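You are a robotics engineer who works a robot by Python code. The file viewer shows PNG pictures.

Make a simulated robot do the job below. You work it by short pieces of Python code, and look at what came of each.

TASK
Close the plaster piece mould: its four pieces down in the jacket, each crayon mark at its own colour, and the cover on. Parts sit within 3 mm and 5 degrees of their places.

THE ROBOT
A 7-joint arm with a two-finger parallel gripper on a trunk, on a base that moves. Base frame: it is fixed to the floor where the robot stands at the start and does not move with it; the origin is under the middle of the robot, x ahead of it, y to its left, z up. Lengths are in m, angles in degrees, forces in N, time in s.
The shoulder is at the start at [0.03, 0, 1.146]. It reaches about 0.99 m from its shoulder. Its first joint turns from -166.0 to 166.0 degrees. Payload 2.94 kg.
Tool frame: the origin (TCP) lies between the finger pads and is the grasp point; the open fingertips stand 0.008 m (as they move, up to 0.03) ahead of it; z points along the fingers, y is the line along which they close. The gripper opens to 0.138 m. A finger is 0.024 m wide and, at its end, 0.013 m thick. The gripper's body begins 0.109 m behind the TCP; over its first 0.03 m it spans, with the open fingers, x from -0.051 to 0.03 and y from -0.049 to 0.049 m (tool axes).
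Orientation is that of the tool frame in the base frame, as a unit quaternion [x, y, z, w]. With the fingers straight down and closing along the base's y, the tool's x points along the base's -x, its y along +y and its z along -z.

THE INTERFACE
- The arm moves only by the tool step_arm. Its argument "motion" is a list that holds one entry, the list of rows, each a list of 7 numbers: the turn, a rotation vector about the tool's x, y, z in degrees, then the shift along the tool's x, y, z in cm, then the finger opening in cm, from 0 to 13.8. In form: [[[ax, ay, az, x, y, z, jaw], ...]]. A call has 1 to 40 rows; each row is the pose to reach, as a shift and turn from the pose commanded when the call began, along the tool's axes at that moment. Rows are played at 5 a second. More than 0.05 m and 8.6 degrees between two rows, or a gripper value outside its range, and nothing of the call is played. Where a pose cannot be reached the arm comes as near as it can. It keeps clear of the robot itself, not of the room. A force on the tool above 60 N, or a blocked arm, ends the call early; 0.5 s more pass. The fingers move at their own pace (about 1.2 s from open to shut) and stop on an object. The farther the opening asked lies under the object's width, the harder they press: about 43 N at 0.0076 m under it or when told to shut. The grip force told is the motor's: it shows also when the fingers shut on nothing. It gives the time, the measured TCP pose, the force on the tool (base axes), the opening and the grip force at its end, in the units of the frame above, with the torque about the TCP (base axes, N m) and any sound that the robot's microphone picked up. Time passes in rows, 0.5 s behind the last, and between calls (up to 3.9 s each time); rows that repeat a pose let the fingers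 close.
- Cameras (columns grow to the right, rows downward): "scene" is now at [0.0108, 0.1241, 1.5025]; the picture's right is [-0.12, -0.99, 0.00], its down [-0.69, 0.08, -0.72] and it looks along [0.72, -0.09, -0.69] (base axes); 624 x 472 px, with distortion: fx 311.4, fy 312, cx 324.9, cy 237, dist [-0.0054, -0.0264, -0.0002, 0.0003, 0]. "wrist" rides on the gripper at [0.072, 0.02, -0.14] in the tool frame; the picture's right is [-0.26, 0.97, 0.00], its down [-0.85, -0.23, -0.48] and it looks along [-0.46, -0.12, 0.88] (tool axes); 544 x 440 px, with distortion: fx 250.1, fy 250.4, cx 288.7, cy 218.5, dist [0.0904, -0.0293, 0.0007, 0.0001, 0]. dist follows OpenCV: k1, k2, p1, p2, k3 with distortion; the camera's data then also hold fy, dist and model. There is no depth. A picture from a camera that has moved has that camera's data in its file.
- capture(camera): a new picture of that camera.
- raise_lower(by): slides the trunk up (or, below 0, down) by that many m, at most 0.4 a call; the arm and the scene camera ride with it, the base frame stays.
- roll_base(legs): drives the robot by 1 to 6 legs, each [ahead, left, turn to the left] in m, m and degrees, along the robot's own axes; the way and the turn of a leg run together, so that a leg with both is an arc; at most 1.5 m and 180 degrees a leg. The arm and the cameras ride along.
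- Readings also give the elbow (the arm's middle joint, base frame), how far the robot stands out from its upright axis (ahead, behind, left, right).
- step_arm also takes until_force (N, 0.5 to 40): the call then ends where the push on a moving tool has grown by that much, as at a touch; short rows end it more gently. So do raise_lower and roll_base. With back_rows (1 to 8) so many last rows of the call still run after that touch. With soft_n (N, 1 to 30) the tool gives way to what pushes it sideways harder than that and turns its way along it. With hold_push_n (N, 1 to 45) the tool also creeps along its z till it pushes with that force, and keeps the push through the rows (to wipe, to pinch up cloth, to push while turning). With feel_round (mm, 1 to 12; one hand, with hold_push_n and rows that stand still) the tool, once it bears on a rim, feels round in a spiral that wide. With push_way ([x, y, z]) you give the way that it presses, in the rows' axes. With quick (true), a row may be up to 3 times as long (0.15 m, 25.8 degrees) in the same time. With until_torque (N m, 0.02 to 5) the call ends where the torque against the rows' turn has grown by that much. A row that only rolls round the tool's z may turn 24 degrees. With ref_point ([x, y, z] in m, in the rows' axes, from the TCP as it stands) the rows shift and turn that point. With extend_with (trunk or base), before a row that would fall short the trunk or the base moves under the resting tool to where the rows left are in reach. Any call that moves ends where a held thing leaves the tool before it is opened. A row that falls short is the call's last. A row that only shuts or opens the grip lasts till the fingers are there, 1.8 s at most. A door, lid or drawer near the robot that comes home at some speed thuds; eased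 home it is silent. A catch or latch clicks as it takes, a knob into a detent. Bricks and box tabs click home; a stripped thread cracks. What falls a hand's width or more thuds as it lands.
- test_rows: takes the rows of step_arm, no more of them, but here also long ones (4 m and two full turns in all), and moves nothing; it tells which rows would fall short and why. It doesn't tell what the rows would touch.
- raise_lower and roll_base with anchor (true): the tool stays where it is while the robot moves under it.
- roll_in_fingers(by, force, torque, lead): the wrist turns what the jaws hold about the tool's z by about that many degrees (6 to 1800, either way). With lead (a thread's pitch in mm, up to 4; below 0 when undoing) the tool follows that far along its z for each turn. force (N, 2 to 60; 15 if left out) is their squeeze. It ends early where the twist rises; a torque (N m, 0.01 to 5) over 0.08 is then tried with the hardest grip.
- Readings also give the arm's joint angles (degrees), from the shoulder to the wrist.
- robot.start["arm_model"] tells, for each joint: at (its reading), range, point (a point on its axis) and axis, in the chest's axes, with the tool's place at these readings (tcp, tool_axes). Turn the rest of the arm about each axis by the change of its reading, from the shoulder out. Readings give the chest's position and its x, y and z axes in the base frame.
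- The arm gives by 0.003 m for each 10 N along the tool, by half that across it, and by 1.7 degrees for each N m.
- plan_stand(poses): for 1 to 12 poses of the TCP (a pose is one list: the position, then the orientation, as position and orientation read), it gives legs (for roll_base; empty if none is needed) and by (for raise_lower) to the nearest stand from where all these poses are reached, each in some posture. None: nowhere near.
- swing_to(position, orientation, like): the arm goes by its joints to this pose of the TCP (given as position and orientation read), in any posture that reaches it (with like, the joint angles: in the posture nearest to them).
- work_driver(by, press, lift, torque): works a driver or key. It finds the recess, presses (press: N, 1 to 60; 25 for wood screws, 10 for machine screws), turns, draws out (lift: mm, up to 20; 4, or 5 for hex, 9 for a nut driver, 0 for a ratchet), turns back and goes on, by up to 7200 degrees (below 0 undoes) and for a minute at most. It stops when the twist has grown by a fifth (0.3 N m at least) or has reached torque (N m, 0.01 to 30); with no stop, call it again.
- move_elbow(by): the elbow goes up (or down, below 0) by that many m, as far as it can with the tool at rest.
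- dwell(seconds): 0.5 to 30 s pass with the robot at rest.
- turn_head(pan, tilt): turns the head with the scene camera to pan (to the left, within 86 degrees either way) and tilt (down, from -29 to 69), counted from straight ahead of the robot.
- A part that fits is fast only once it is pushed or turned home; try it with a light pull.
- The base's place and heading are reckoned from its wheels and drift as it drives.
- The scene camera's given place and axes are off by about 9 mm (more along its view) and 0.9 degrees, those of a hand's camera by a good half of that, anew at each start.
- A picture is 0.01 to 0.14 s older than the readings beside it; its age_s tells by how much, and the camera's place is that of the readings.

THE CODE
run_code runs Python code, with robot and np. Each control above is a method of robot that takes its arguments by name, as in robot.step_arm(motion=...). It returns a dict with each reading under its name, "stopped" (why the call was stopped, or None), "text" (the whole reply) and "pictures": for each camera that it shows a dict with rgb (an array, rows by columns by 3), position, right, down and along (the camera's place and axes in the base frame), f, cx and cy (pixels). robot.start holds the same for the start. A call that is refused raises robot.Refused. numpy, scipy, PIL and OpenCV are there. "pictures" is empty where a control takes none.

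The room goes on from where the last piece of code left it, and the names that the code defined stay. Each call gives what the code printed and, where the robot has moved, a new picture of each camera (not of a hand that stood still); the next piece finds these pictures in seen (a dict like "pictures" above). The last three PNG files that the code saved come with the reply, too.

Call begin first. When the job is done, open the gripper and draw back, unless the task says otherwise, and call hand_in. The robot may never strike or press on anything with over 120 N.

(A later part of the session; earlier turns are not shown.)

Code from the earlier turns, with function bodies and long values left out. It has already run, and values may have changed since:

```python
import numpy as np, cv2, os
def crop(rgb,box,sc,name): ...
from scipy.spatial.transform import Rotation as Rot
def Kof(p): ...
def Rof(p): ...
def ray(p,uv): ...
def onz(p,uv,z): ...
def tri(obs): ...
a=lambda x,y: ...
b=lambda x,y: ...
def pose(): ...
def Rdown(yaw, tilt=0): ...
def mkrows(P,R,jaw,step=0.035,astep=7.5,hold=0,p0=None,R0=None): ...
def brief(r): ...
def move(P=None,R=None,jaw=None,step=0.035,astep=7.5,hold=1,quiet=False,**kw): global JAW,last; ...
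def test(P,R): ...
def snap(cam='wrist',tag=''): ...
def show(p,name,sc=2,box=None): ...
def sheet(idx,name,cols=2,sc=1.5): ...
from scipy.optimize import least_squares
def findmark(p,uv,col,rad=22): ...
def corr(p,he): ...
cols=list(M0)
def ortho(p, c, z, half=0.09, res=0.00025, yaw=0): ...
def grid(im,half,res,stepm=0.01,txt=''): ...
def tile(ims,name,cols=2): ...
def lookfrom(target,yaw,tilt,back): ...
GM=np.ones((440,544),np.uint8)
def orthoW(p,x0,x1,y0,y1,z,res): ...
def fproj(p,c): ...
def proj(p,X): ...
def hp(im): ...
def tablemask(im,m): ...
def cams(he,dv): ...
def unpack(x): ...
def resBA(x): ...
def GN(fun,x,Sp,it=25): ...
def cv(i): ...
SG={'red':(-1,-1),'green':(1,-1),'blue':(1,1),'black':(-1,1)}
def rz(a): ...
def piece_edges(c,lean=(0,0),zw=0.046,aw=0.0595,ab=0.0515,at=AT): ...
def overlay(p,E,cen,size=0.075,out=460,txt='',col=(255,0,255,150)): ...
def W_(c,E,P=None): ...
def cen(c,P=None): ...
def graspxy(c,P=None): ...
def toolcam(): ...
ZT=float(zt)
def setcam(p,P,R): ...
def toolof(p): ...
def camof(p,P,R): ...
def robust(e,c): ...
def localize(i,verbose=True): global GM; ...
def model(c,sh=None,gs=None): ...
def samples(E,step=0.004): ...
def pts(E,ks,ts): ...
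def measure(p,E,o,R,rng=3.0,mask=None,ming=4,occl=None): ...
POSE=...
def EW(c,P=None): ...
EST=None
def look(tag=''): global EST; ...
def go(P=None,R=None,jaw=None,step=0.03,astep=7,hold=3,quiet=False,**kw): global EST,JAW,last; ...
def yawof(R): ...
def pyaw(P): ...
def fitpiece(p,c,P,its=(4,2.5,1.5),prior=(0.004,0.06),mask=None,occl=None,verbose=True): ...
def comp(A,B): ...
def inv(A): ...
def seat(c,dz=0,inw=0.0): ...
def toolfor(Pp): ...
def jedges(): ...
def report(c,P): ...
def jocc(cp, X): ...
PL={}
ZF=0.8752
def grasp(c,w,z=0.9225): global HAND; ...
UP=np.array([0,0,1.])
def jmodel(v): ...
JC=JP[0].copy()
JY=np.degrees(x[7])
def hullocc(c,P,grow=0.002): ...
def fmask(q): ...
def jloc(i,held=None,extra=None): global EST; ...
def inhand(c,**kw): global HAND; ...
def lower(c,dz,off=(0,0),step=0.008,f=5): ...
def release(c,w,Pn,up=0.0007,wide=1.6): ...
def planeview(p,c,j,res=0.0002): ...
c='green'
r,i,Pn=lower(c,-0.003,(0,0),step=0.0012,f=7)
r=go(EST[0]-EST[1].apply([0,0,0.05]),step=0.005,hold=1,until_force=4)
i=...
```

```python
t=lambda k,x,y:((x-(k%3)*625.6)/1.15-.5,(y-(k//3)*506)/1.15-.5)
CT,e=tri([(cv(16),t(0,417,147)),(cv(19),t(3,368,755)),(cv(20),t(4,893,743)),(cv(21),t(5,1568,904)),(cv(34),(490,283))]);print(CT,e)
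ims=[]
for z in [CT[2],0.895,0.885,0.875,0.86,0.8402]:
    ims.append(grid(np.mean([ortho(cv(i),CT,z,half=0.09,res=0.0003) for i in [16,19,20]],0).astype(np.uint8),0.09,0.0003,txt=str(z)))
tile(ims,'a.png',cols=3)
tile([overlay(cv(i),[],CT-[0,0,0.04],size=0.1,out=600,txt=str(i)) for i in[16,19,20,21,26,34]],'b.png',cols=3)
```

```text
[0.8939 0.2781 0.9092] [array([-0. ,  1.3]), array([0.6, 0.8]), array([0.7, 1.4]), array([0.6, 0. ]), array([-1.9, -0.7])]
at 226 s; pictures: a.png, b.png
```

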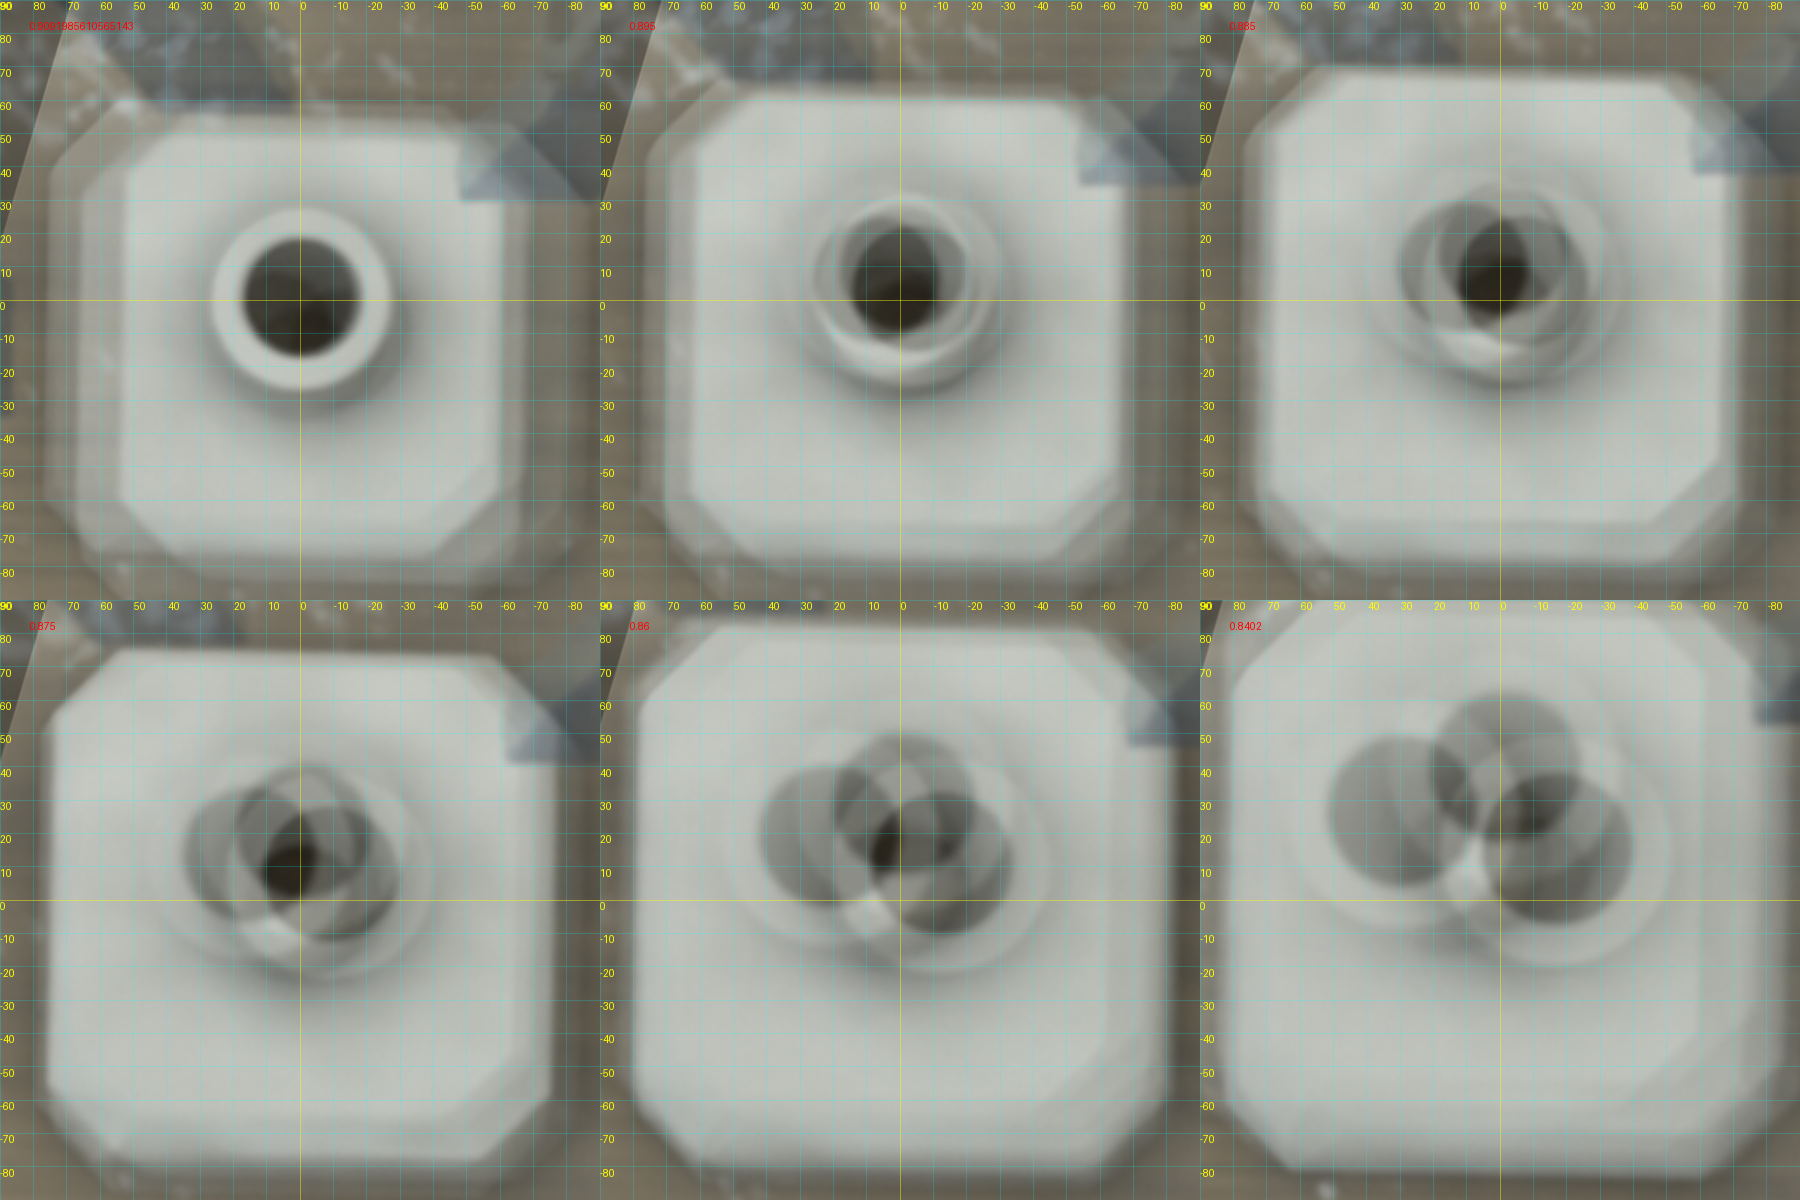

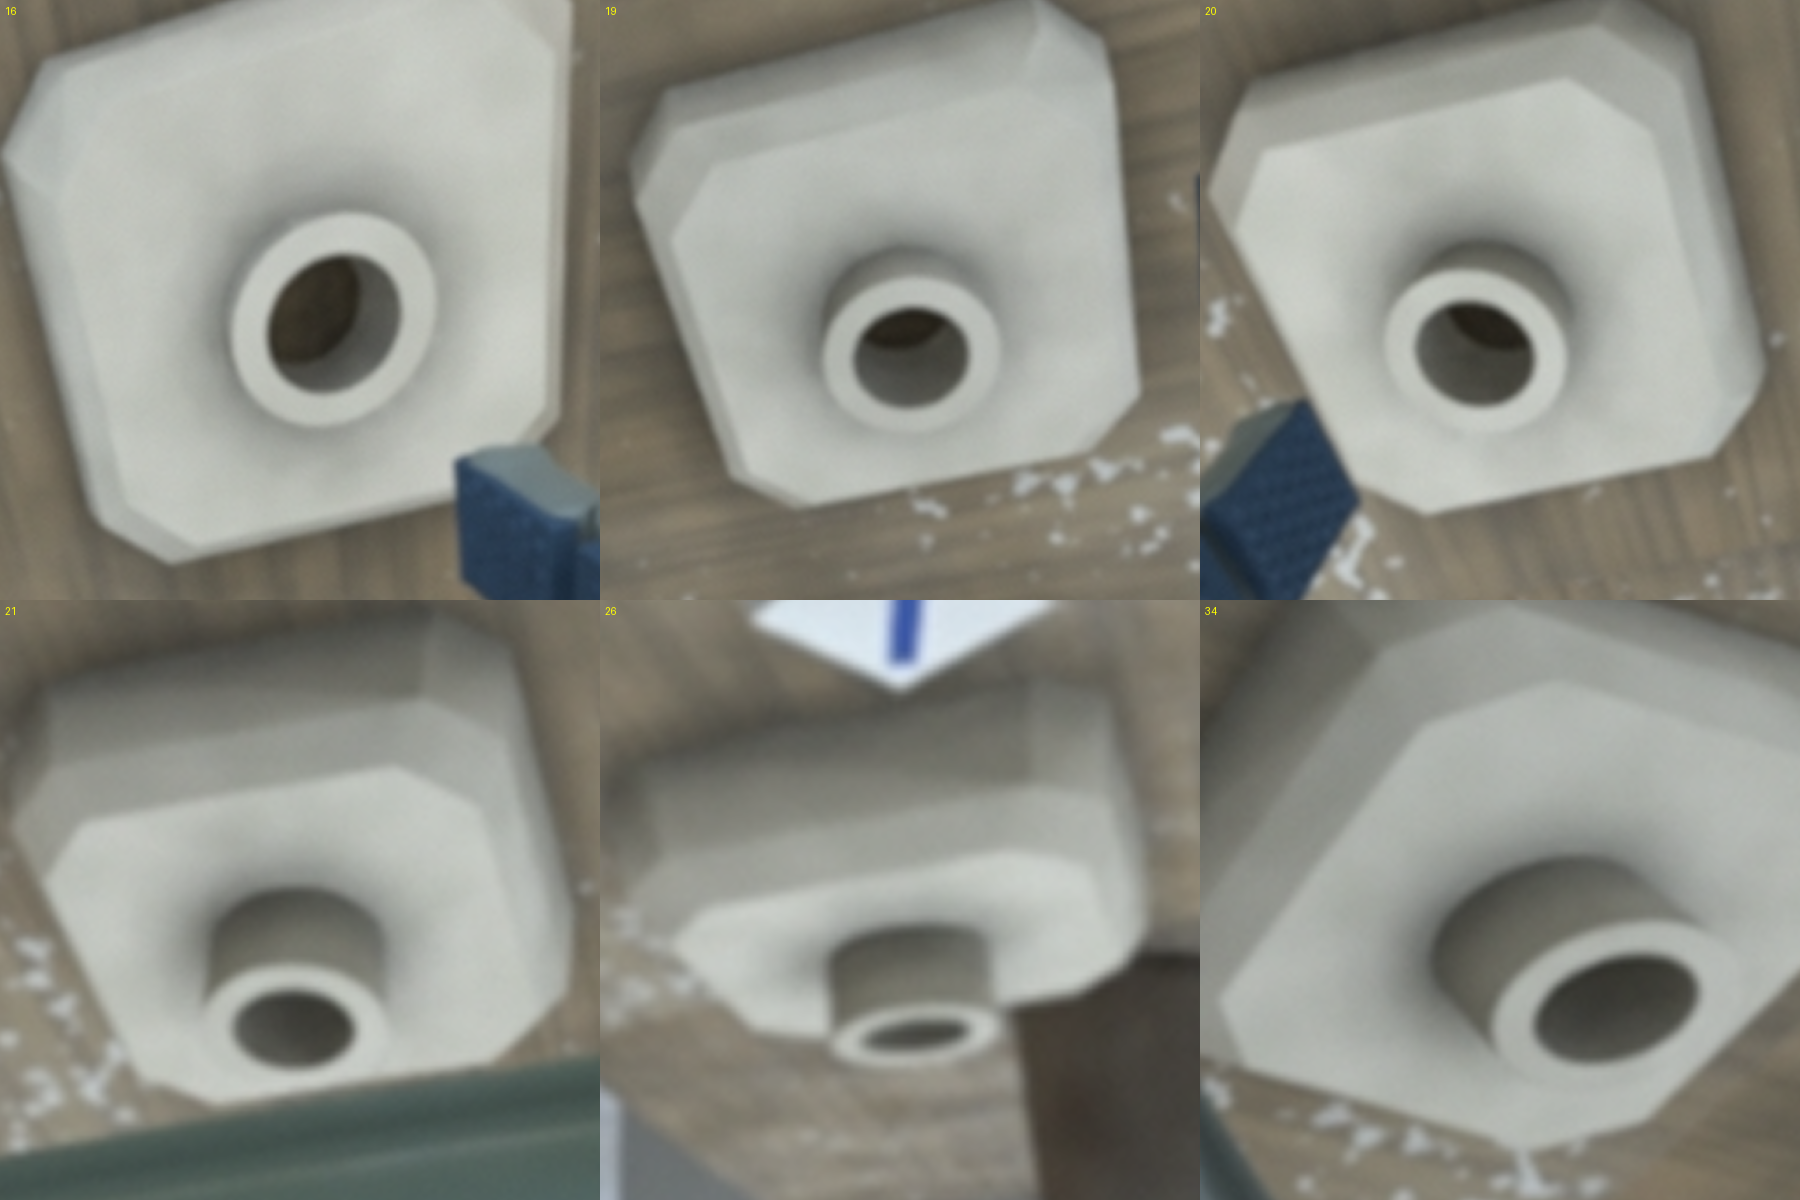

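```python
def octa(a,c_,z): return [np.array([x,y,z]) for x,y in((a,-c_),(a,c_),(c_,a),(-c_,a),(-a,c_),(-a,-c_),(-c_,-a),(c_,-a))]
def cmodel(v):
    a0,c0,z1,a1,c1,z2,a2,c2,z3,ro,ri=v;L=[octa(a0,c0,0),octa(a1,c1,z1),octa(a2,c2,z2)];E=[]
    N=[[np.cross(L[l][(k+1)%8]-L[l][k],L[l+1][k]-L[l][k]) for k in range(8)] for l in range(2)]
    for k in range(8):
        k2=(k+1)%8
        E+=[(L[0][k],L[0][k2],N[0][k],-UP),(L[1][k],L[1][k2],N[0][k],N[1][k]),(L[2][k],L[2][k2],N[1][k],UP),(L[0][k],L[1][k],N[0][k],N[0][k-1]),(L[1][k],L[2][k],N[1][k],N[1][k-1])]
    for r in(ro,ri):
        th=np.linspace(0,2*np.pi,25);q=np.c_[r*np.cos(th),r*np.sin(th),np.full(25,z3)];E+=[(q[k],q[k+1],UP,UP) for k in range(24)]
    return E
CVv=np.array([0.082,0.0614,0.033,0.076,0.056,0.045,0.067,0.048,0.069,0.027,0.0176]);CP=(np.r_[CT[:2],ZT],rz(-1.3))
cvs=[16,19,20,21,34,10,23,37,40]
for rng in(4,3,2,1.5):
    MS=[(i,)+measure(cv(i),cmodel(CVv),*CP,mask=fmask(cv(i))&(GM>0 if i<31 else True),rng=rng,ming=3) for i in cvs]
    def f(x):
        E=cmodel(x[:11]);R=Rot.from_rotvec([0,0,x[13]])
        return robust(np.concatenate([w*((proj(cv(i),R.apply(pts(E,ks,ts)[0])+np.r_[x[11:13],ZT])-uv)*n).sum(1) for i,ks,ts,uv,n,w in MS if len(ks)])/0.3,1.5)
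    s_=least_squares(f,np.r_[CVv,CP[0][:2],CP[1].as_rotvec()[2]],x_scale='jac');x=s_.x
    CVv=x[:11];CP=(np.r_[x[11:13],ZT],Rot.from_rotvec([0,0,x[13]]));print(CVv*1000,CP[0],np.degrees(x[13]),np.median(np.abs(s_.fun))*.3)
def CE(P): return [(P[1].apply(e[0])+P[0],P[1].apply(e[1])+P[0]) for e in cmodel(CVv)]
tile([overlay(cv(i),CE(CP),CT-[0,0,0.04],size=0.125,out=600,txt=str(i),col=(255,0,255,90)) for i in[16,19,20,21,26,34]],'b.png',cols=3)
for z in(0.916,0.96,1.0,1.05):test([CP[0][0],CP[0][1],z],Rdown(0))
```

```text
[81.5282 61.3508 32.7983 76.1179 55.8798 46.5273 65.9101 45.7032 72.5065 27.0779 17.3916] [0.8932 0.2776 0.8402] -1.0247228510159072 0.1372596678409005
[81.5039 61.3583 32.8248 76.1106 55.8935 46.5427 65.893  45.6845 72.5733 27.1346 17.5114] [0.8932 0.2776 0.8402] -1.00991807843199 0.12329313328879613
[81.4882 61.3751 32.8402 76.1039 55.8828 46.529  65.8486 45.7212 72.5803 27.1304 17.5118] [0.8932 0.2776 0.8402] -1.0119359176282194 0.11962701471342145
[81.4903 61.3848 32.8369 76.105  55.8722 46.5309 65.8447 45.7367 72.5756 27.1255 17.5114] [0.8932 0.2775 0.8402] -1.0130054722220343 0.11689272974090498
every row is in reach
every row is in reach
every row is in reach
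would fall short: row 5 (row 5: the arm is stretched; short by 0.003 m and 0.0 degrees; the last pose is in reach with the trunk moved by 0.05 m; with extend_with the robot looks for a place from which the rows are in reach)
at 226 s; pictures: scene, wrist, b.png
```

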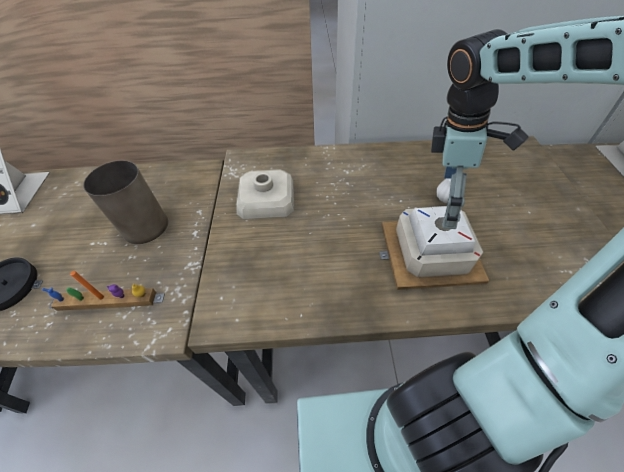

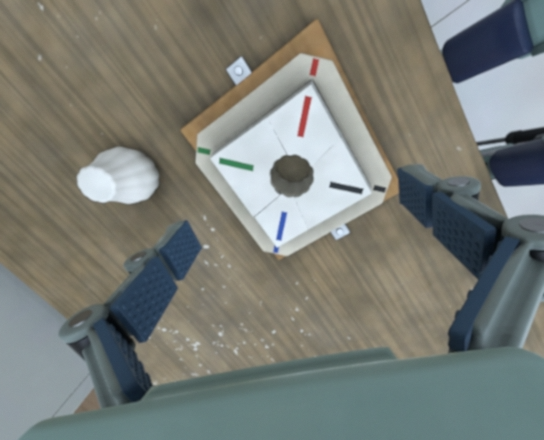

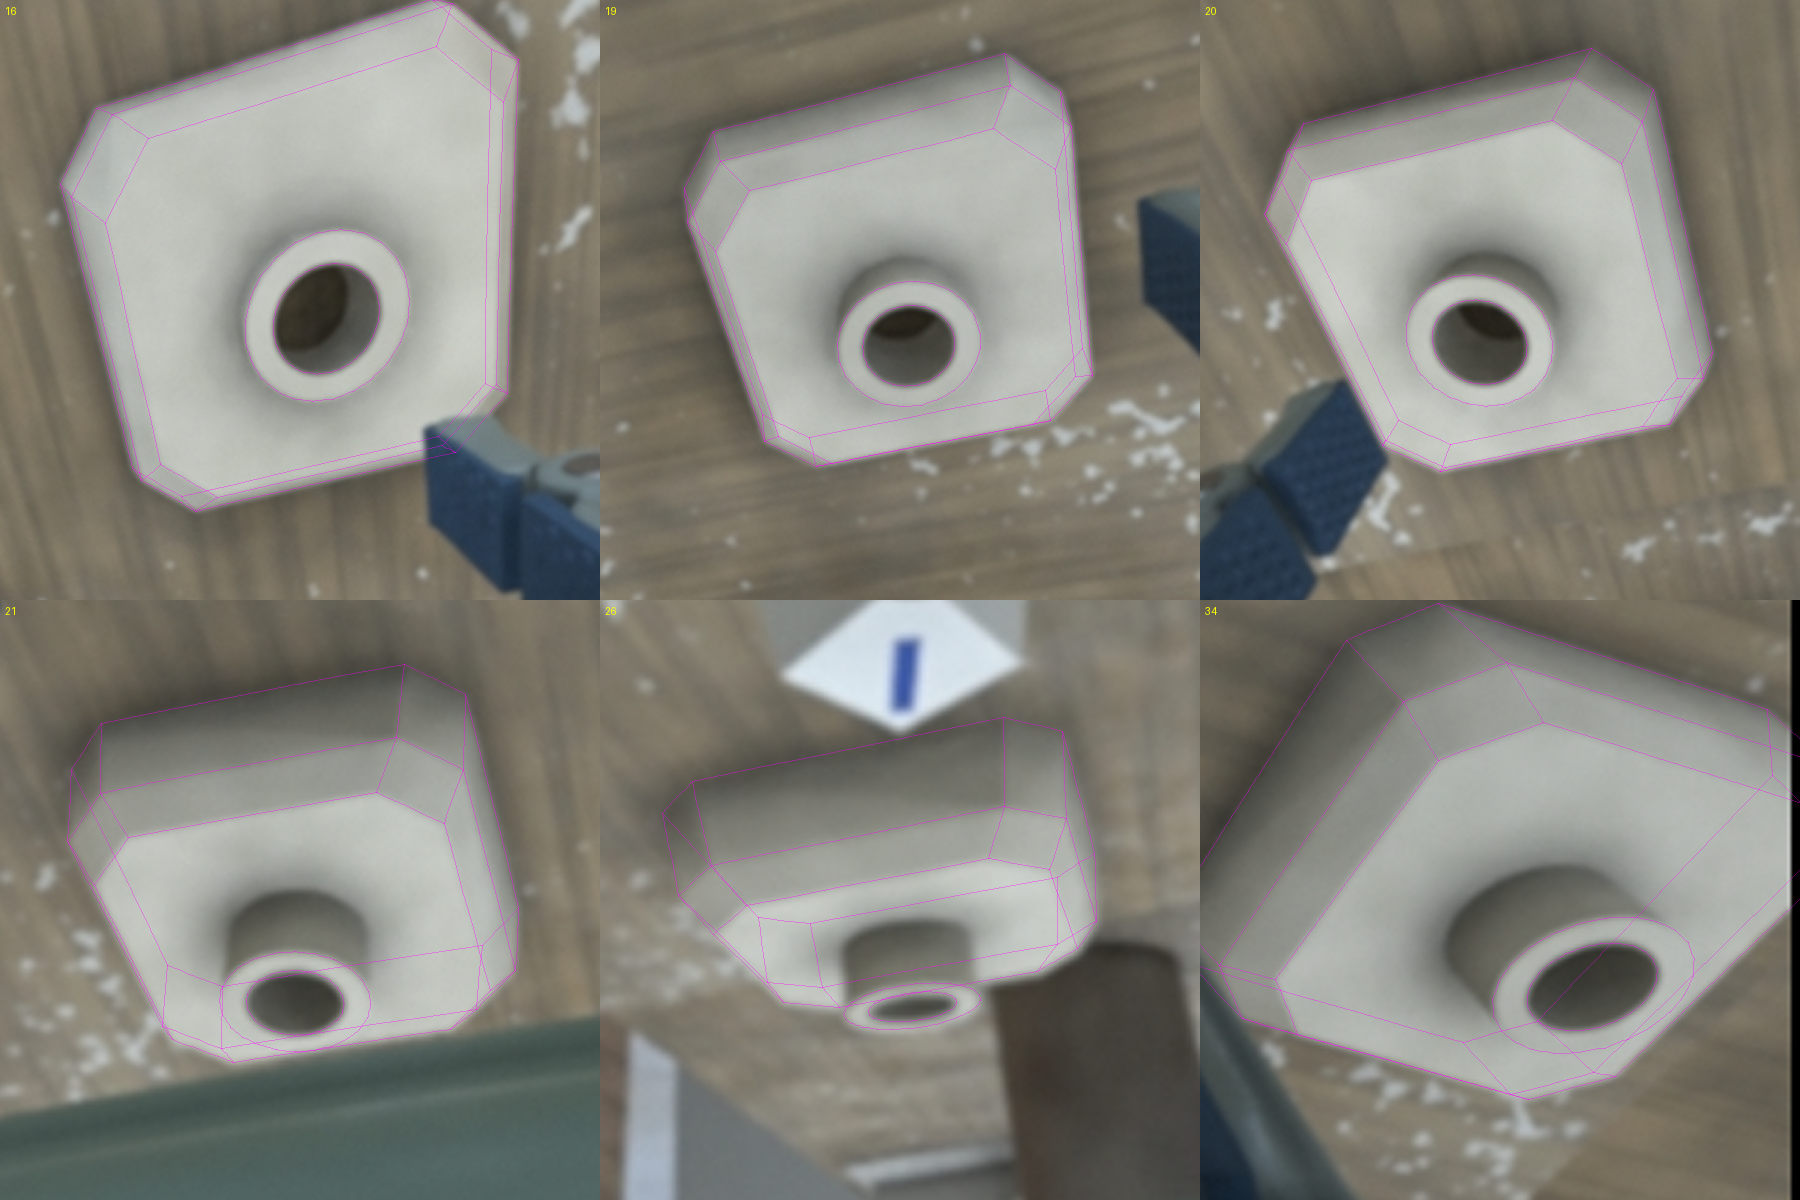

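```python
_model=model
def model(c,sh=None,gs=None): return cmodel(CVv) if c=='cover' else _model(c,sh,gs)
SG['cover']=(0,0);POSE['cover']=CP;c='cover'
def jmodel(v):
    ai,ao,ac,r0,r1,hw=v;E=[]
    q=[np.array([x,y,0]) for x,y in((ao,ac),(ao,-ac),(ac,-ao),(-ac,-ao),(-ao,-ac),(-ao,ac),(-ac,ao),(ac,ao))];E+=[(q[k],q[(k+1)%8],UP,UP) for k in range(8)]
    for k in cols:
        d=np.r_[SG[k],0]/2**.5;t=np.array([-d[1],d[0],0])
        for s_ in (-1,1):E.append((d*r0+t*hw*s_,d*r1+t*hw*s_,UP,UP))
    return E
g=CP[0];Rg=Rdown(-1.0)
go([0.80,0.15,1.02],Rg,jaw=8.6,hold=0,quiet=True)
go([g[0],g[1],0.965],Rg);i=look();fitpiece(cv(i),c,CP,prior=(0.002,0.01));print('err',(EST[0]-[g[0],g[1],0.965])*1000)
go([g[0],g[1],0.9205],Rg,step=0.01,until_force=5);i=look();fitpiece(cv(i),c,CP,prior=(0.002,0.01));print('err',(EST[0]-[g[0],g[1],0.9205])*1000)
tile([overlay(cv(i),CE(CP),CT-[0,0,0.04],size=0.125,out=800,col=(255,0,255,90))],'b.png',cols=1)
```

```text
t 230.4 p [0.8936, 0.2766, 0.9673] yaw -0.8 z [ 0.     0.002 -1.   ] F [-0.7, 0.3, -0.2] T [0.0, -0.02, 0.0] w 0.0857 gf 0.1 q [-8.9, 69.7, 42.8, 34.3, -39.7, 84.1, 32.6] chest [0.2146, 0.0306, 1.1475] stop None ['mean force: [0.25, 0.19, 0.3]', "joints allow a turn about the tool's z of: [140.0, -210.0]"]
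view 82 wrist 
loc 82 n 33 res 0.09 tool [0.8913 0.2753 0.967 ] ypr [-0.84  0.08  0.12] vs reading mm [-2.3 -1.3 -0.3]
fit cover n 145 res 0.10 shift mm [ 0.1  0.1 -0. ] rot [-0.06 -0.17  0.15]
err [-1.8874 -2.2815  2.0245]
t 233.0 p [0.8954, 0.28, 0.9198] yaw -1.3 z [ 0.  0. -1.] F [-0.8, -0.6, 0.4] T [-0.03, 0.01, 0.01] w 0.0857 gf 0.2 q [-9.4, 73.2, 41.3, 34.7, -39.8, 80.0, 33.3] chest [0.2145, 0.0305, 1.1475] stop None ['mean force: [0.3, 0.14, 0.02]', "joints allow a turn about the tool's z of: [140.0, -210.0]"]
view 83 wrist 
loc 83 n 21 res 0.09 tool [0.8945 0.2789 0.9197] ypr [-1.31  0.06  0.1 ] vs reading mm [-0.9 -1.1 -0.1]
fit cover n 126 res 0.09 shift mm [ 0.1  0.  -0.3] rot [-0.15 -0.19 -0.02]
err [ 1.2732  1.3667 -0.825 ]
at 233 s; pictures: scene, wrist, b.png
```

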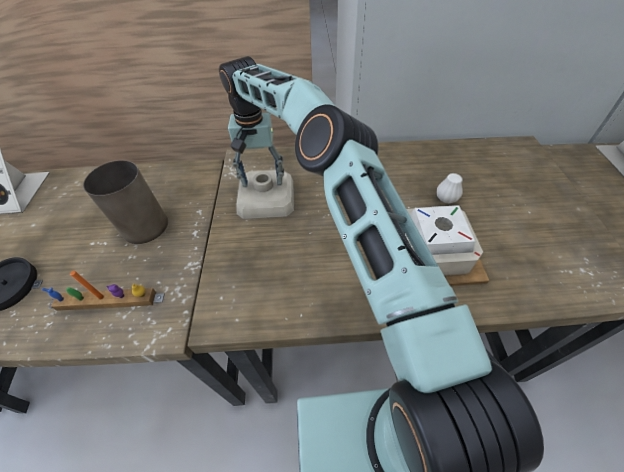

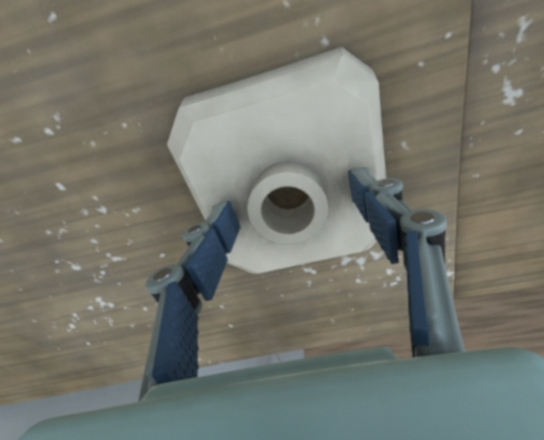

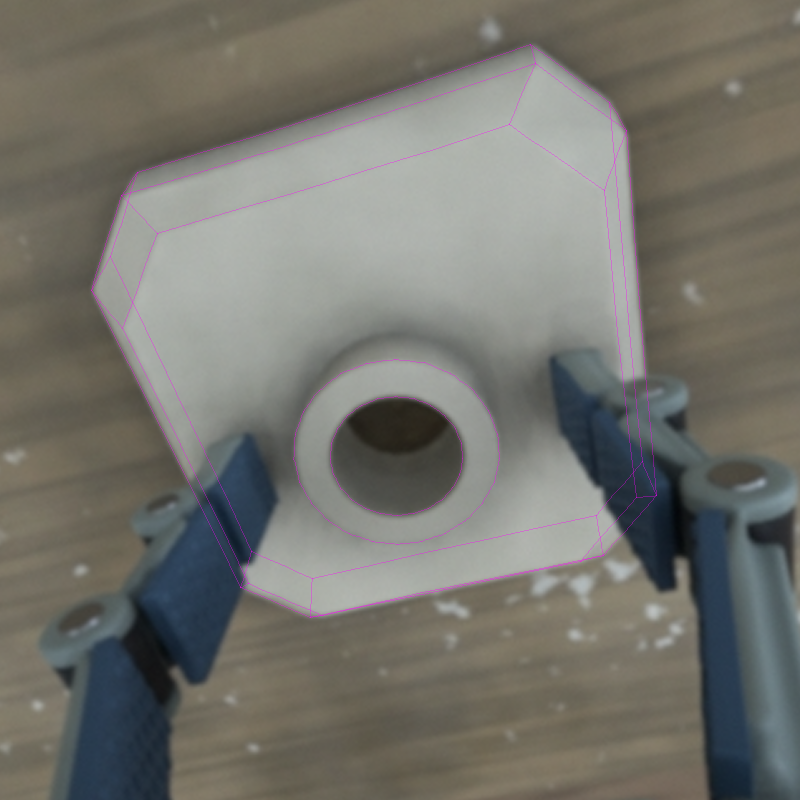

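```python
Gp=np.array([g[0],g[1]-0.0004,0.9205])
for k in range(4):
    go(Gp,Rg,jaw=6.6,quiet=True);i=look();e=(EST[0]-Gp)*1000;print('err',e)
    if np.abs(e[:2]).max()<0.7 and abs(e[2])<1.5:break
go(jaw=5.7,hold=2);go(jaw=4.0,hold=5);i=look()
Pn=fitpiece(cv(i),c,CP,prior=(0.002,0.02));HAND=comp(inv(EST),Pn)
go(EST[0]+[0,0,0.016],step=0.004,hold=4);i=look()
Pn=fitpiece(cv(i),c,comp(EST,HAND),prior=(0.002,0.03));HAND=comp(inv(EST),Pn)
last=robot.dwell(seconds=1.5);brief(last);i=look()
Pn=fitpiece(cv(i),c,comp(EST,HAND),prior=(0.002,0.03));HAND=comp(inv(EST),Pn)
print(Pn[0],Pn[1].as_euler('ZYX',degrees=True))
```

```text
view 84 wrist 
loc 84 n 24 res 0.16 tool [0.8933 0.2768 0.9207] ypr [-0.97  0.06 -0.25] vs reading mm [-1.8  0.8  0.3]
err [ 0.0985 -0.3943  0.1814]
t 234.9 p [0.8951, 0.276, 0.9204] yaw -1.0 z [-0.    -0.004 -1.   ] F [0.5, -0.4, 0.3] T [-0.01, -0.01, 0.03] w 0.0566 gf 0.0 q [-9.1, 72.8, 41.1, 35.6, -39.9, 79.9, 33.2] chest [0.2145, 0.0305, 1.1475] stop None ['mean force: [-0.12, 0.13, -0.03]', "joints allow a turn about the tool's z of: [140.0, -210.0]"]
t 236.7 p [0.8951, 0.276, 0.9205] yaw -1.0 z [-0.    -0.004 -1.   ] F [-0.4, 0.2, 2.2] T [-0.35, 0.11, -0.18] w 0.0535 gf 42.6 q [-9.1, 72.8, 41.1, 35.6, -39.9, 79.9, 33.2] chest [0.2145, 0.0305, 1.1475] stop None ['mean force: [-0.01, 0.07, 0.18]', "joints allow a turn about the tool's z of: [140.0, -210.0]"]
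view 85 wrist 
loc 85 n 23 res 0.13 tool [0.8933 0.2769 0.9208] ypr [-0.97  0.05 -0.24] vs reading mm [-1.8  0.9  0.3]
fit cover n 136 res 0.09 shift mm [ 0.1  0.  -0.2] rot [-0.18 -0.2  -0.07]
t 239.2 p [0.8947, 0.2781, 0.9358] yaw -1.0 z [-0.    -0.006 -1.   ] F [-0.3, 1.0, -7.3] T [0.0, 0.03, -0.01] w 0.0535 gf 42.7 q [-8.4, 72.3, 44.6, 35.2, -42.7, 81.9, 33.8] chest [0.2158, 0.0311, 1.1473] stop None ['mean force: [0.03, -0.04, -7.03]', "joints allow a turn about the tool's z of: [140.0, -210.0]"]
view 86 wrist 
loc 86 n 28 res 0.10 tool [0.8933 0.277  0.9355] ypr [-0.95  0.12 -0.31] vs reading mm [-1.4 -1.1 -0.3]
fit cover n 124 res 0.11 shift mm [-0.1  0.   0.1] rot [-0.05 -0.2  -0.04]
t 240.7 p [0.895, 0.278, 0.9359] yaw -1.0 z [-0.    -0.004 -1.   ] F [0.1, 0.2, -7.3] T [0.02, 0.01, 0.04] w 0.0535 gf 43.4 q [-8.4, 72.3, 44.6, 35.2, -42.7, 81.9, 33.8] chest [0.2158, 0.031, 1.1473] stop None ['mean force: [0.14, 0.28, -7.29]']
view 87 wrist 
loc 87 n 28 res 0.09 tool [0.8933 0.277  0.9357] ypr [-0.98  0.12 -0.29] vs reading mm [-1.7 -1.  -0.2]
fit cover n 112 res 0.13 shift mm [-0.  -0.   0.1] rot [-0.01 -0.17 -0.05]
[0.8937 0.2773 0.8551] [-1.18  -0.508 -0.276]
at 241 s; pictures: scene, wrist
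```

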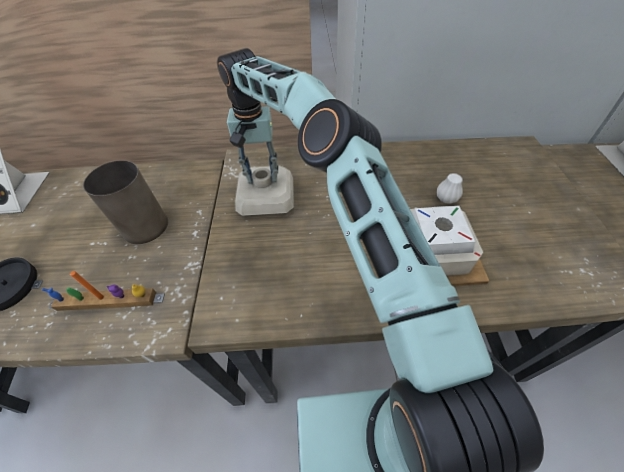

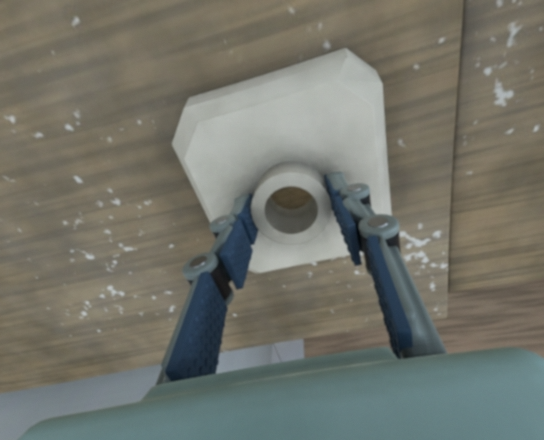

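```python
for i in(85,86,87):
    T=toolof(cv(i));P=fitpiece(cv(i),c,comp(T,HAND),its=(2,1.5,1.5),prior=(0.005,0.1))
_seat=seat
def seat(c,dz=0,inw=0.0): return (JC+[0,0,dz],rz(JY)) if c=='cover' else _seat(c,dz,inw)
go(EST[0]+[-0.02,-0.01,0.05],step=0.012,hold=0)
go([0.76,0.15,1.062],step=0.02,hold=0)
go(*toolfor(seat(c,0.06)),step=0.02,hold=4)
def inhand(c,**kw):
    i=look(c);jloc(i,c);Pn=fitpiece(cv(i),c,comp(EST,HAND),**kw);report(c,Pn);report(c+'',comp(EST,HAND));return i,Pn
i,Pn=inhand(c,its=(2,1.5),prior=(0.001,0.02))
tile([overlay(cv(i),CE(Pn)+jedges(),JC+[0,0,0.08],size=0.125,out=900,col=(255,0,255,90))],'a.png',cols=1)
```

```text
fit cover n 126 res 0.09 shift mm [ 0.1  0.  -0.2] rot [0.04 0.35 0.08]
fit cover n 113 res 0.12 shift mm [ 0.  0. -0.] rot [-0.02  0.05  0.01]
fit cover n 114 res 0.13 shift mm [ 0.  0. -0.] rot [0.   0.02 0.  ]
t 242.2 p [0.8725, 0.266, 0.9858] yaw -1.0 z [-0.    -0.004 -1.   ] F [1.2, 0.5, -7.4] T [0.0, 0.05, 0.01] w 0.0535 gf 42.8 q [-4.2, 63.8, 45.3, 46.2, -40.4, 81.5, 36.7] chest [0.216, 0.0311, 1.1472] stop None ["joints allow a turn about the tool's z of: [150.0, -210.0]"]
t 244.4 p [0.7623, 0.1486, 1.0611] yaw -1.0 z [-0.    -0.004 -1.   ] F [-0.9, 0.8, -7.7] T [-0.01, 0.02, 0.01] w 0.0535 gf 43.2 q [22.7, 37.7, 53.4, 86.9, -31.4, 71.4, 36.4] chest [0.2146, 0.0311, 1.145] stop None ["joints allow a turn about the tool's z of: [150.0, -230.0]"]
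t 248.6 p [0.6501, -0.1497, 1.0589] yaw -0.9 z [-0.008  0.    -1.   ] F [-0.1, 0.2, -7.3] T [-0.01, -0.03, 0.03] w 0.0535 gf 42.6 q [71.3, 25.7, 59.4, 105.9, -24.9, 63.1, -1.4] chest [0.2155, 0.0306, 1.1488] stop None ['mean force: [-0.22, -0.28, -7.48]', "joints allow a turn about the tool's z of: [190.0, -200.0]"]
view 88 wrist cover
loc 88 n 35 res 0.07 tool [ 0.6503 -0.1489  1.059 ] ypr [-0.92  0.42 -0.03] vs reading mm [0.2 0.8 0.1]
jloc n 0 res 0.00 [0. 0. 0.] [0. 0. 0.]
fit cover n 128 res 0.17 shift mm [ 0.  -0.  -0.1] rot [0.06 0.13 0.06]
cover vs seat: foot mm [-0.2 -0.8 57.7] top mm [-0.3 -0.9 57.7] ypr [ 0.28 -0.07  0.04]
cover vs seat: foot mm [-0.1 -0.9 57.8] top mm [-0.4 -0.9 57.8] ypr [ 0.22 -0.21 -0.01]
at 249 s; pictures: scene, wrist, a.png
```

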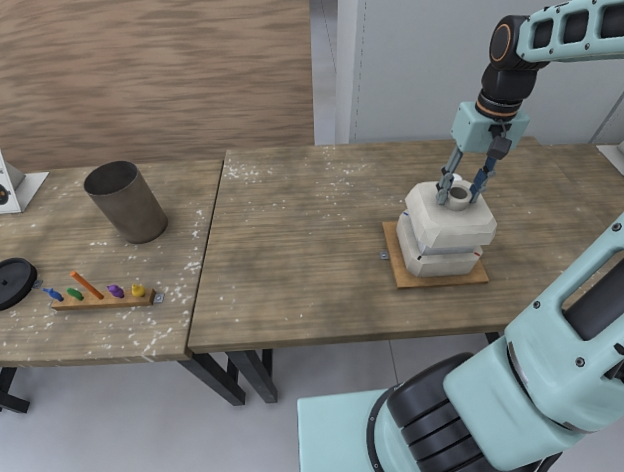

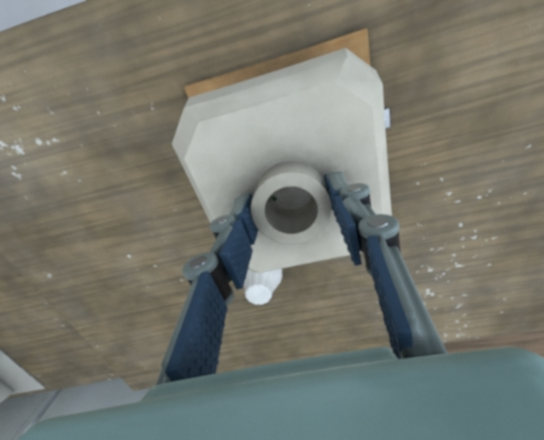

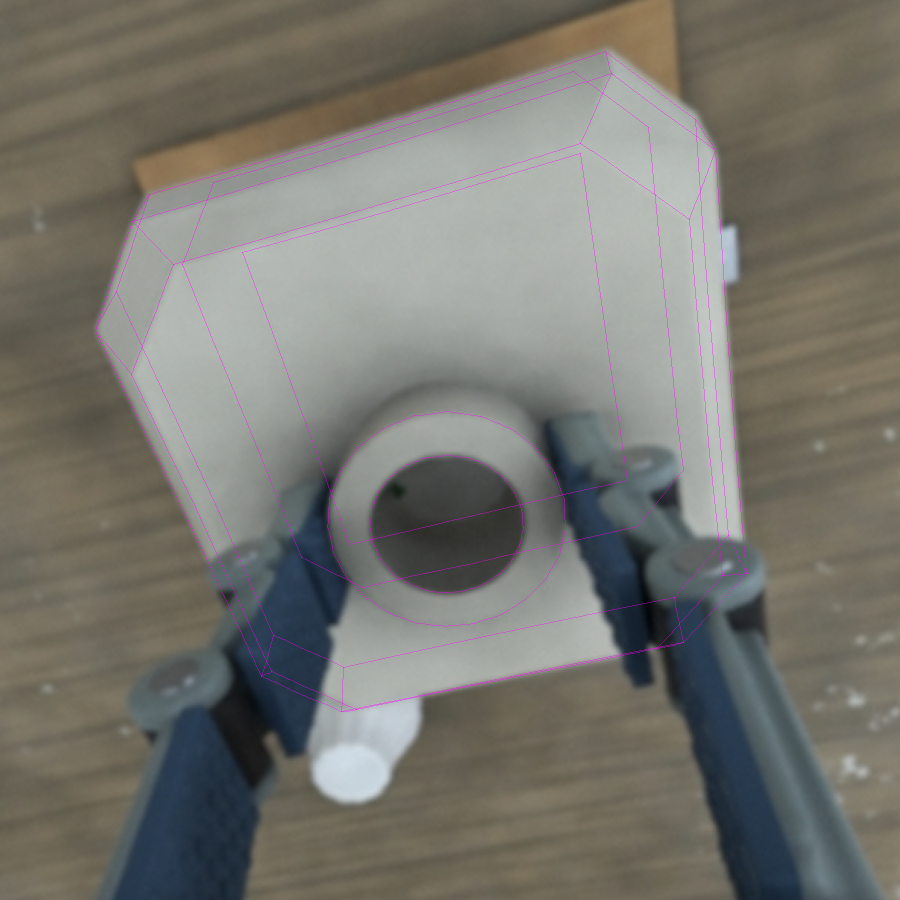

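```python
HAND=comp(inv(EST),Pn)
r,i,Pn=lower(c,0.02,(0,0),step=0.005)
if not r['stopped']: r,i,Pn=lower(c,0.008,(0,0),step=0.002)
```

```text
t 251.0 p [0.6506, -0.1483, 1.0223] yaw -1.5 z [-0.01  0.   -1.  ] F [0.6, 0.7, -7.4] T [-0.02, 0.0, -0.01] w 0.0535 gf 42.8 q [69.4, 29.1, 57.6, 108.6, -28.9, 58.8, 2.4] chest [0.2155, 0.0306, 1.1489] stop None ['mean force: [-0.22, 0.3, -7.25]', "joints allow a turn about the tool's z of: [190.0, -200.0]"]
view 89 wrist cover
loc 89 n 33 res 0.09 tool [ 0.6506 -0.1479  1.0224] ypr [-1.41  0.53  0.05] vs reading mm [0.  0.4 0.1]
jloc n 0 res 0.00 [0. 0. 0.] [0. 0. 0.]
fit cover n 132 res 0.15 shift mm [-0. -0.  0.] rot [ 0.03 -0.03 -0.02]
cover vs seat: foot mm [ 0.   0.3 21.1] top mm [ 0.1  0.1 21.1] ypr [-0.23  0.01  0.14]
cover vs seat: foot mm [ 0.   0.3 21.1] top mm [ 0.1  0.2 21.1] ypr [-0.21  0.04  0.12]
t 253.2 p [0.6497, -0.1477, 1.0091] yaw -1.5 z [-0.01  0.   -1.  ] F [0.1, -0.1, -7.1] T [0.01, 0.02, 0.01] w 0.0535 gf 42.6 q [68.5, 30.0, 56.3, 109.6, -29.9, 57.0, 3.2] chest [0.2155, 0.0306, 1.1489] stop None ['mean force: [-0.01, -0.03, -7.13]', "joints allow a turn about the tool's z of: [190.0, -200.0]"]
view 90 wrist cover
loc 90 n 28 res 0.06 tool [ 0.6502 -0.1476  1.0092] ypr [-1.44  0.53  0.03] vs reading mm [0.5 0.1 0.1]
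jloc n 0 res 0.00 [0. 0. 0.] [0. 0. 0.]
fit cover n 140 res 0.20 shift mm [-0.1  0.   0.1] rot [ 0.04 -0.06  0.02]
cover vs seat: foot mm [-0.5  0.7  8. ] top mm [-0.5  0.5  8. ] ypr [-0.22 -0.02  0.15]
cover vs seat: foot mm [-0.5  0.6  7.9] top mm [-0.4  0.5  7.9] ypr [-0.24  0.04  0.1 ]
at 253 s; pictures: scene, wrist
```

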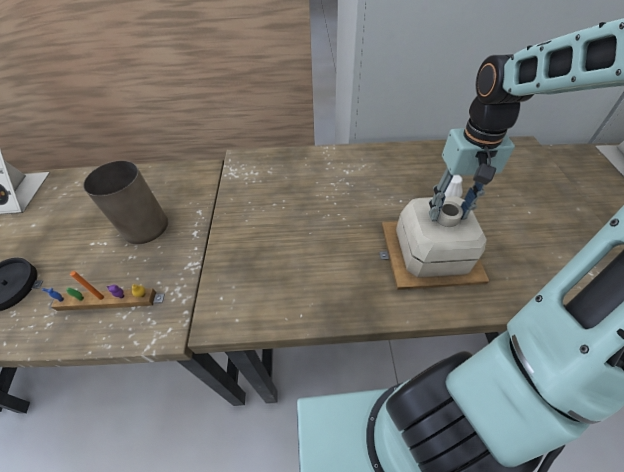

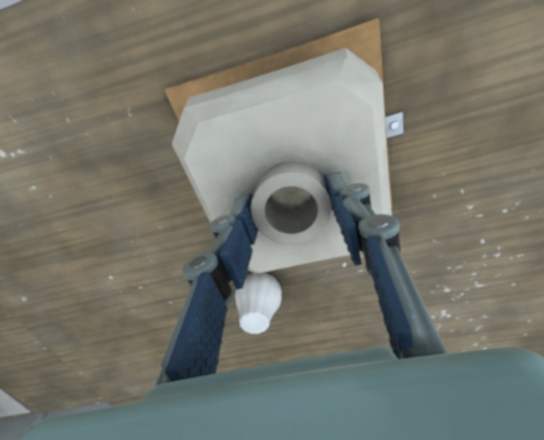

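```python
r,i,Pn=lower(c,-0.005,(0,0),step=0.001,f=14)
```

```text
t 256.6 p [0.6526, -0.1489, 1.0013] yaw -0.9 z [-0.008 -0.004 -1.   ] F [0.0, -0.3, -5.3] T [-0.1, 0.01, -0.02] w 0.0535 gf 42.9 q [67.6, 30.7, 55.4, 109.8, -30.8, 56.1, 3.4] chest [0.2154, 0.0307, 1.1488] stop stopped in row 14: the force on the tool changed by as much as was asked; the commanded pose now lies on the row's line, as far along as the tool got ["joints allow a turn about the tool's z of: [190.0, -200.0]", "stopped in row 14: the force on the tool changed by as much as was asked; the commanded pose now lies on the row's line, as far along as the tool got"]
t 257.2 p [0.6526, -0.149, 1.0013] yaw -0.9 z [-0.008 -0.004 -1.   ] F [-0.2, 0.0, -5.4] T [-0.11, -0.02, -0.01] w 0.0535 gf 42.8 q [67.6, 30.7, 55.4, 109.8, -30.8, 56.1, 3.4] chest [0.2154, 0.0307, 1.1489] stop None ['mean force: [-0.29, 0.04, -5.9]']
view 91 wrist cover
loc 91 n 27 res 0.07 tool [ 0.6511 -0.1481  1.0016] ypr [-0.95  0.51 -0.19] vs reading mm [-1.5  0.8  0.3]
jloc n 0 res 0.00 [0. 0. 0.] [0. 0. 0.]
fit cover n 130 res 0.13 shift mm [-0.1  0.  -0.2] rot [-0.03 -0.34  0.04]
cover vs seat: foot mm [ 0.7 -0.2  0.1] top mm [0.3 0.  0.1] ypr [ 0.28 -0.32 -0.14]
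cover vs seat: foot mm [ 0.5 -0.2  0.3] top mm [ 0.5 -0.   0.3] ypr [ 0.25  0.02 -0.12]
at 257 s; pictures: scene, wrist
```

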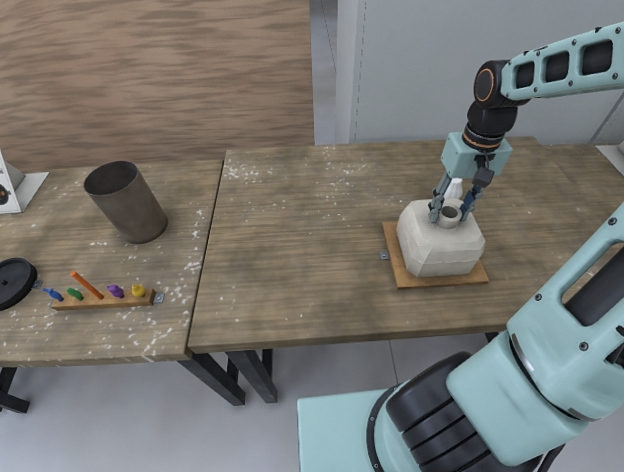

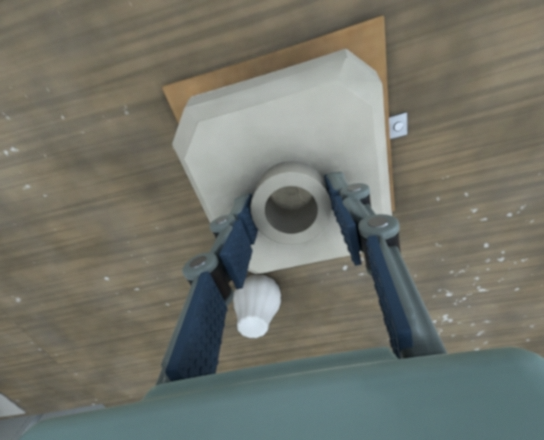

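```python
go(EST[0]+[0,0,-0.005],step=0.001,hold=3);i,Pn=inhand(c,its=(2,1.5),prior=(0.001,0.01))
F=last.get('mean force',last['ft_force'])[2];print('F',F)
go(EST[0]+[0,0,min(0.003,max(0,F)*0.0003)],step=0.001,hold=3)
go(jaw=5.9,hold=3);go(jaw=8.5,hold=2)
go(EST[0]+[0,0,0.07],step=0.015,hold=3)
i=look();P=fitpiece(cv(i),c,seat(c),prior=(0.003,0.03));report(c,P)
```

```text
t 259.1 p [0.6528, -0.1489, 1.0013] yaw -1.0 z [-0.008 -0.004 -1.   ] F [-2.2, 1.2, 6.3] T [-0.22, 0.06, -0.15] w 0.0535 gf 42.9 q [67.3, 30.9, 55.2, 109.7, -30.9, 56.1, 3.5] chest [0.2138, 0.0308, 1.1476] stop None ['mean force: [-1.58, 0.71, 6.43]', "joints allow a turn about the tool's z of: [190.0, -200.0]"]
view 92 wrist cover
loc 92 n 27 res 0.08 tool [ 0.6513 -0.148   1.0016] ypr [-1.01  0.48 -0.24] vs reading mm [-1.5  0.9  0.3]
jloc n 0 res 0.00 [0. 0. 0.] [0. 0. 0.]
fit cover n 136 res 0.15 shift mm [-0.1 -0.  -0.1] rot [-0.01 -0.44 -0.  ]
cover vs seat: foot mm [ 1.1 -0.2  0.2] top mm [0.5 0.  0.2] ypr [ 0.19 -0.45 -0.17]
cover vs seat: foot mm [ 0.7 -0.2  0.3] top mm [0.7 0.  0.3] ypr [ 0.19 -0.01 -0.17]
F 6.43
t 260.2 p [0.6529, -0.1489, 1.0012] yaw -0.9 z [-0.008 -0.004 -1.   ] F [-1.4, 0.7, 4.1] T [0.42, 0.03, 0.28] w 0.0535 gf 42.3 q [67.4, 30.8, 55.2, 109.7, -30.8, 56.1, 3.4] chest [0.2142, 0.0307, 1.1476] stop None ['mean force: [-0.97, 0.23, 2.08]', "joints allow a turn about the tool's z of: [190.0, -200.0]"]
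t 262.6 p [0.6529, -0.149, 1.0013] yaw -0.9 z [-0.008 -0.004 -1.   ] F [1.0, 0.6, 0.5] T [0.01, 0.01, 0.01] w 0.0591 gf 0.0 q [67.4, 30.7, 55.2, 109.7, -30.7, 56.1, 3.3] chest [0.2143, 0.0306, 1.1476] stop None ['mean force: [-0.19, 0.19, -0.75]', "joints allow a turn about the tool's z of: [190.0, -200.0]"]
t 263.9 p [0.6529, -0.149, 1.0013] yaw -0.9 z [-0.008 -0.004 -1.   ] F [0.2, 0.0, 0.7] T [0.02, -0.01, -0.02] w 0.0851 gf 0.0 q [67.4, 30.7, 55.2, 109.7, -30.7, 56.1, 3.3] chest [0.2143, 0.0306, 1.1476] stop None ['mean force: [0.39, -0.01, -0.02]', "joints allow a turn about the tool's z of: [190.0, -200.0]"]
t 265.5 p [0.6529, -0.149, 1.0678] yaw -0.9 z [-0.008 -0.004 -1.   ] F [0.5, -0.3, -0.7] T [0.01, 0.0, 0.02] w 0.0851 gf 0.0 q [70.7, 25.0, 58.9, 104.7, -24.0, 64.2, -2.1] chest [0.2143, 0.0306, 1.1476] stop None ['mean force: [0.05, 0.15, 0.18]', "joints allow a turn about the tool's z of: [190.0, -200.0]"]
view 93 wrist 
loc 93 n 47 res 0.09 tool [ 0.6523 -0.1486  1.0679] ypr [-0.95  0.42 -0.17] vs reading mm [-0.6  0.4  0.1]
fit cover n 143 res 0.10 shift mm [0.7 0.2 0. ] rot [-0.21 -0.3   0.38]
cover vs seat: foot mm [ 1. -0.  0.] top mm [0.6 0.2 0. ] ypr [ 0.38 -0.3  -0.2 ]
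at 266 s; pictures: scene, wrist
```

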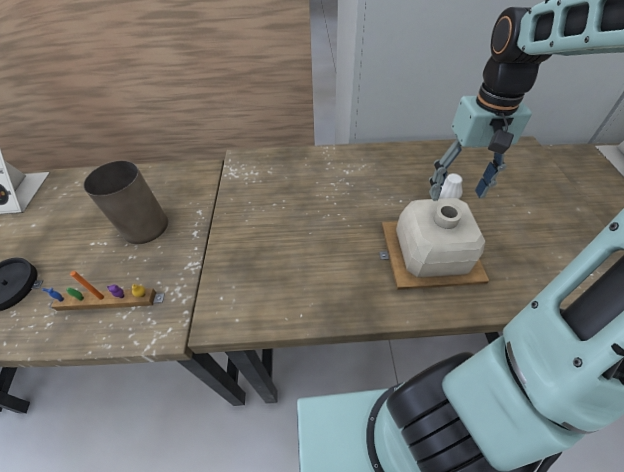

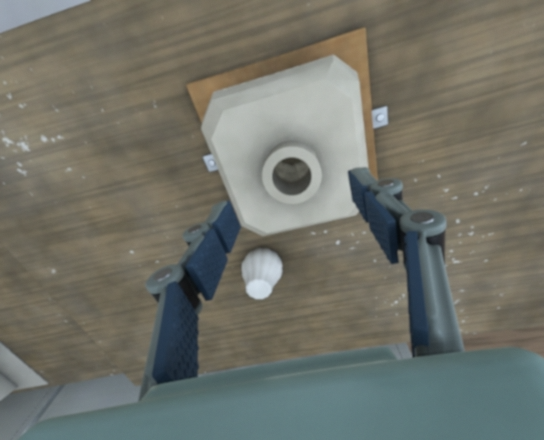

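```python
go([0.68,0.03,1.08],Rdown(-45),jaw=13.8,hold=0,quiet=True)
go([0.67,0.06,1.0],Rdown(-85,-25),hold=4);i=look()
P=fitpiece([cv(i),cv(93)],c,seat(c),prior=(0.003,0.03));report(c,P)
tile([overlay(cv(i),[],JC,size=0.13,out=800)[::-1,::-1]],'a.png',cols=1)
go([0.58,0.10,1.15],Rdown(-30),hold=3)
p=snap('scene');crop(p['rgb'],(370,160,510,300),6,'b.png')
```

```text
t 269.6 p [0.6697, 0.0591, 0.9982] yaw -84.9 z [ 0.038 -0.421 -0.906] F [0.1, 0.6, 0.1] T [0.01, 0.01, 0.02] w 0.1383 gf 0.0 q [11.1, 26.1, 36.1, 113.0, -44.4, 63.2, 135.6] chest [0.2145, 0.0322, 1.1481] stop None ['mean force: [-0.12, -0.33, -0.08]', "joints allow a turn about the tool's z of: [40.0, -330.0]"]
view 94 wrist 
loc 94 n 19 res 0.12 tool [0.668  0.0607 0.999 ] ypr [-84.97 -25.07   0.04] vs reading mm [-1.7  1.6  0.8]
fit cover n 258 res 0.18 shift mm [0.6 0.2 0.6] rot [-0.29 -0.15  0.38]
cover vs seat: foot mm [ 0.8 -0.   0.6] top mm [0.6 0.4 0.6] ypr [ 0.38 -0.16 -0.29]
t 272.6 p [0.5813, 0.0992, 1.1498] yaw -30.1 z [ 0.002  0.001 -1.   ] F [0.4, -0.5, -0.4] T [0.0, 0.02, 0.0] w 0.1383 gf 0.1 q [83.9, 22.2, 111.0, 114.9, -21.4, 74.4, 64.9] chest [0.2144, 0.0321, 1.1472] stop None ['mean force: [-0.37, 0.31, 0.33]', "joints allow a turn about the tool's z of: [120.0, -280.0]"]
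view 95 scene
at 273 s; pictures: scene, wrist, a.png, b.png
```

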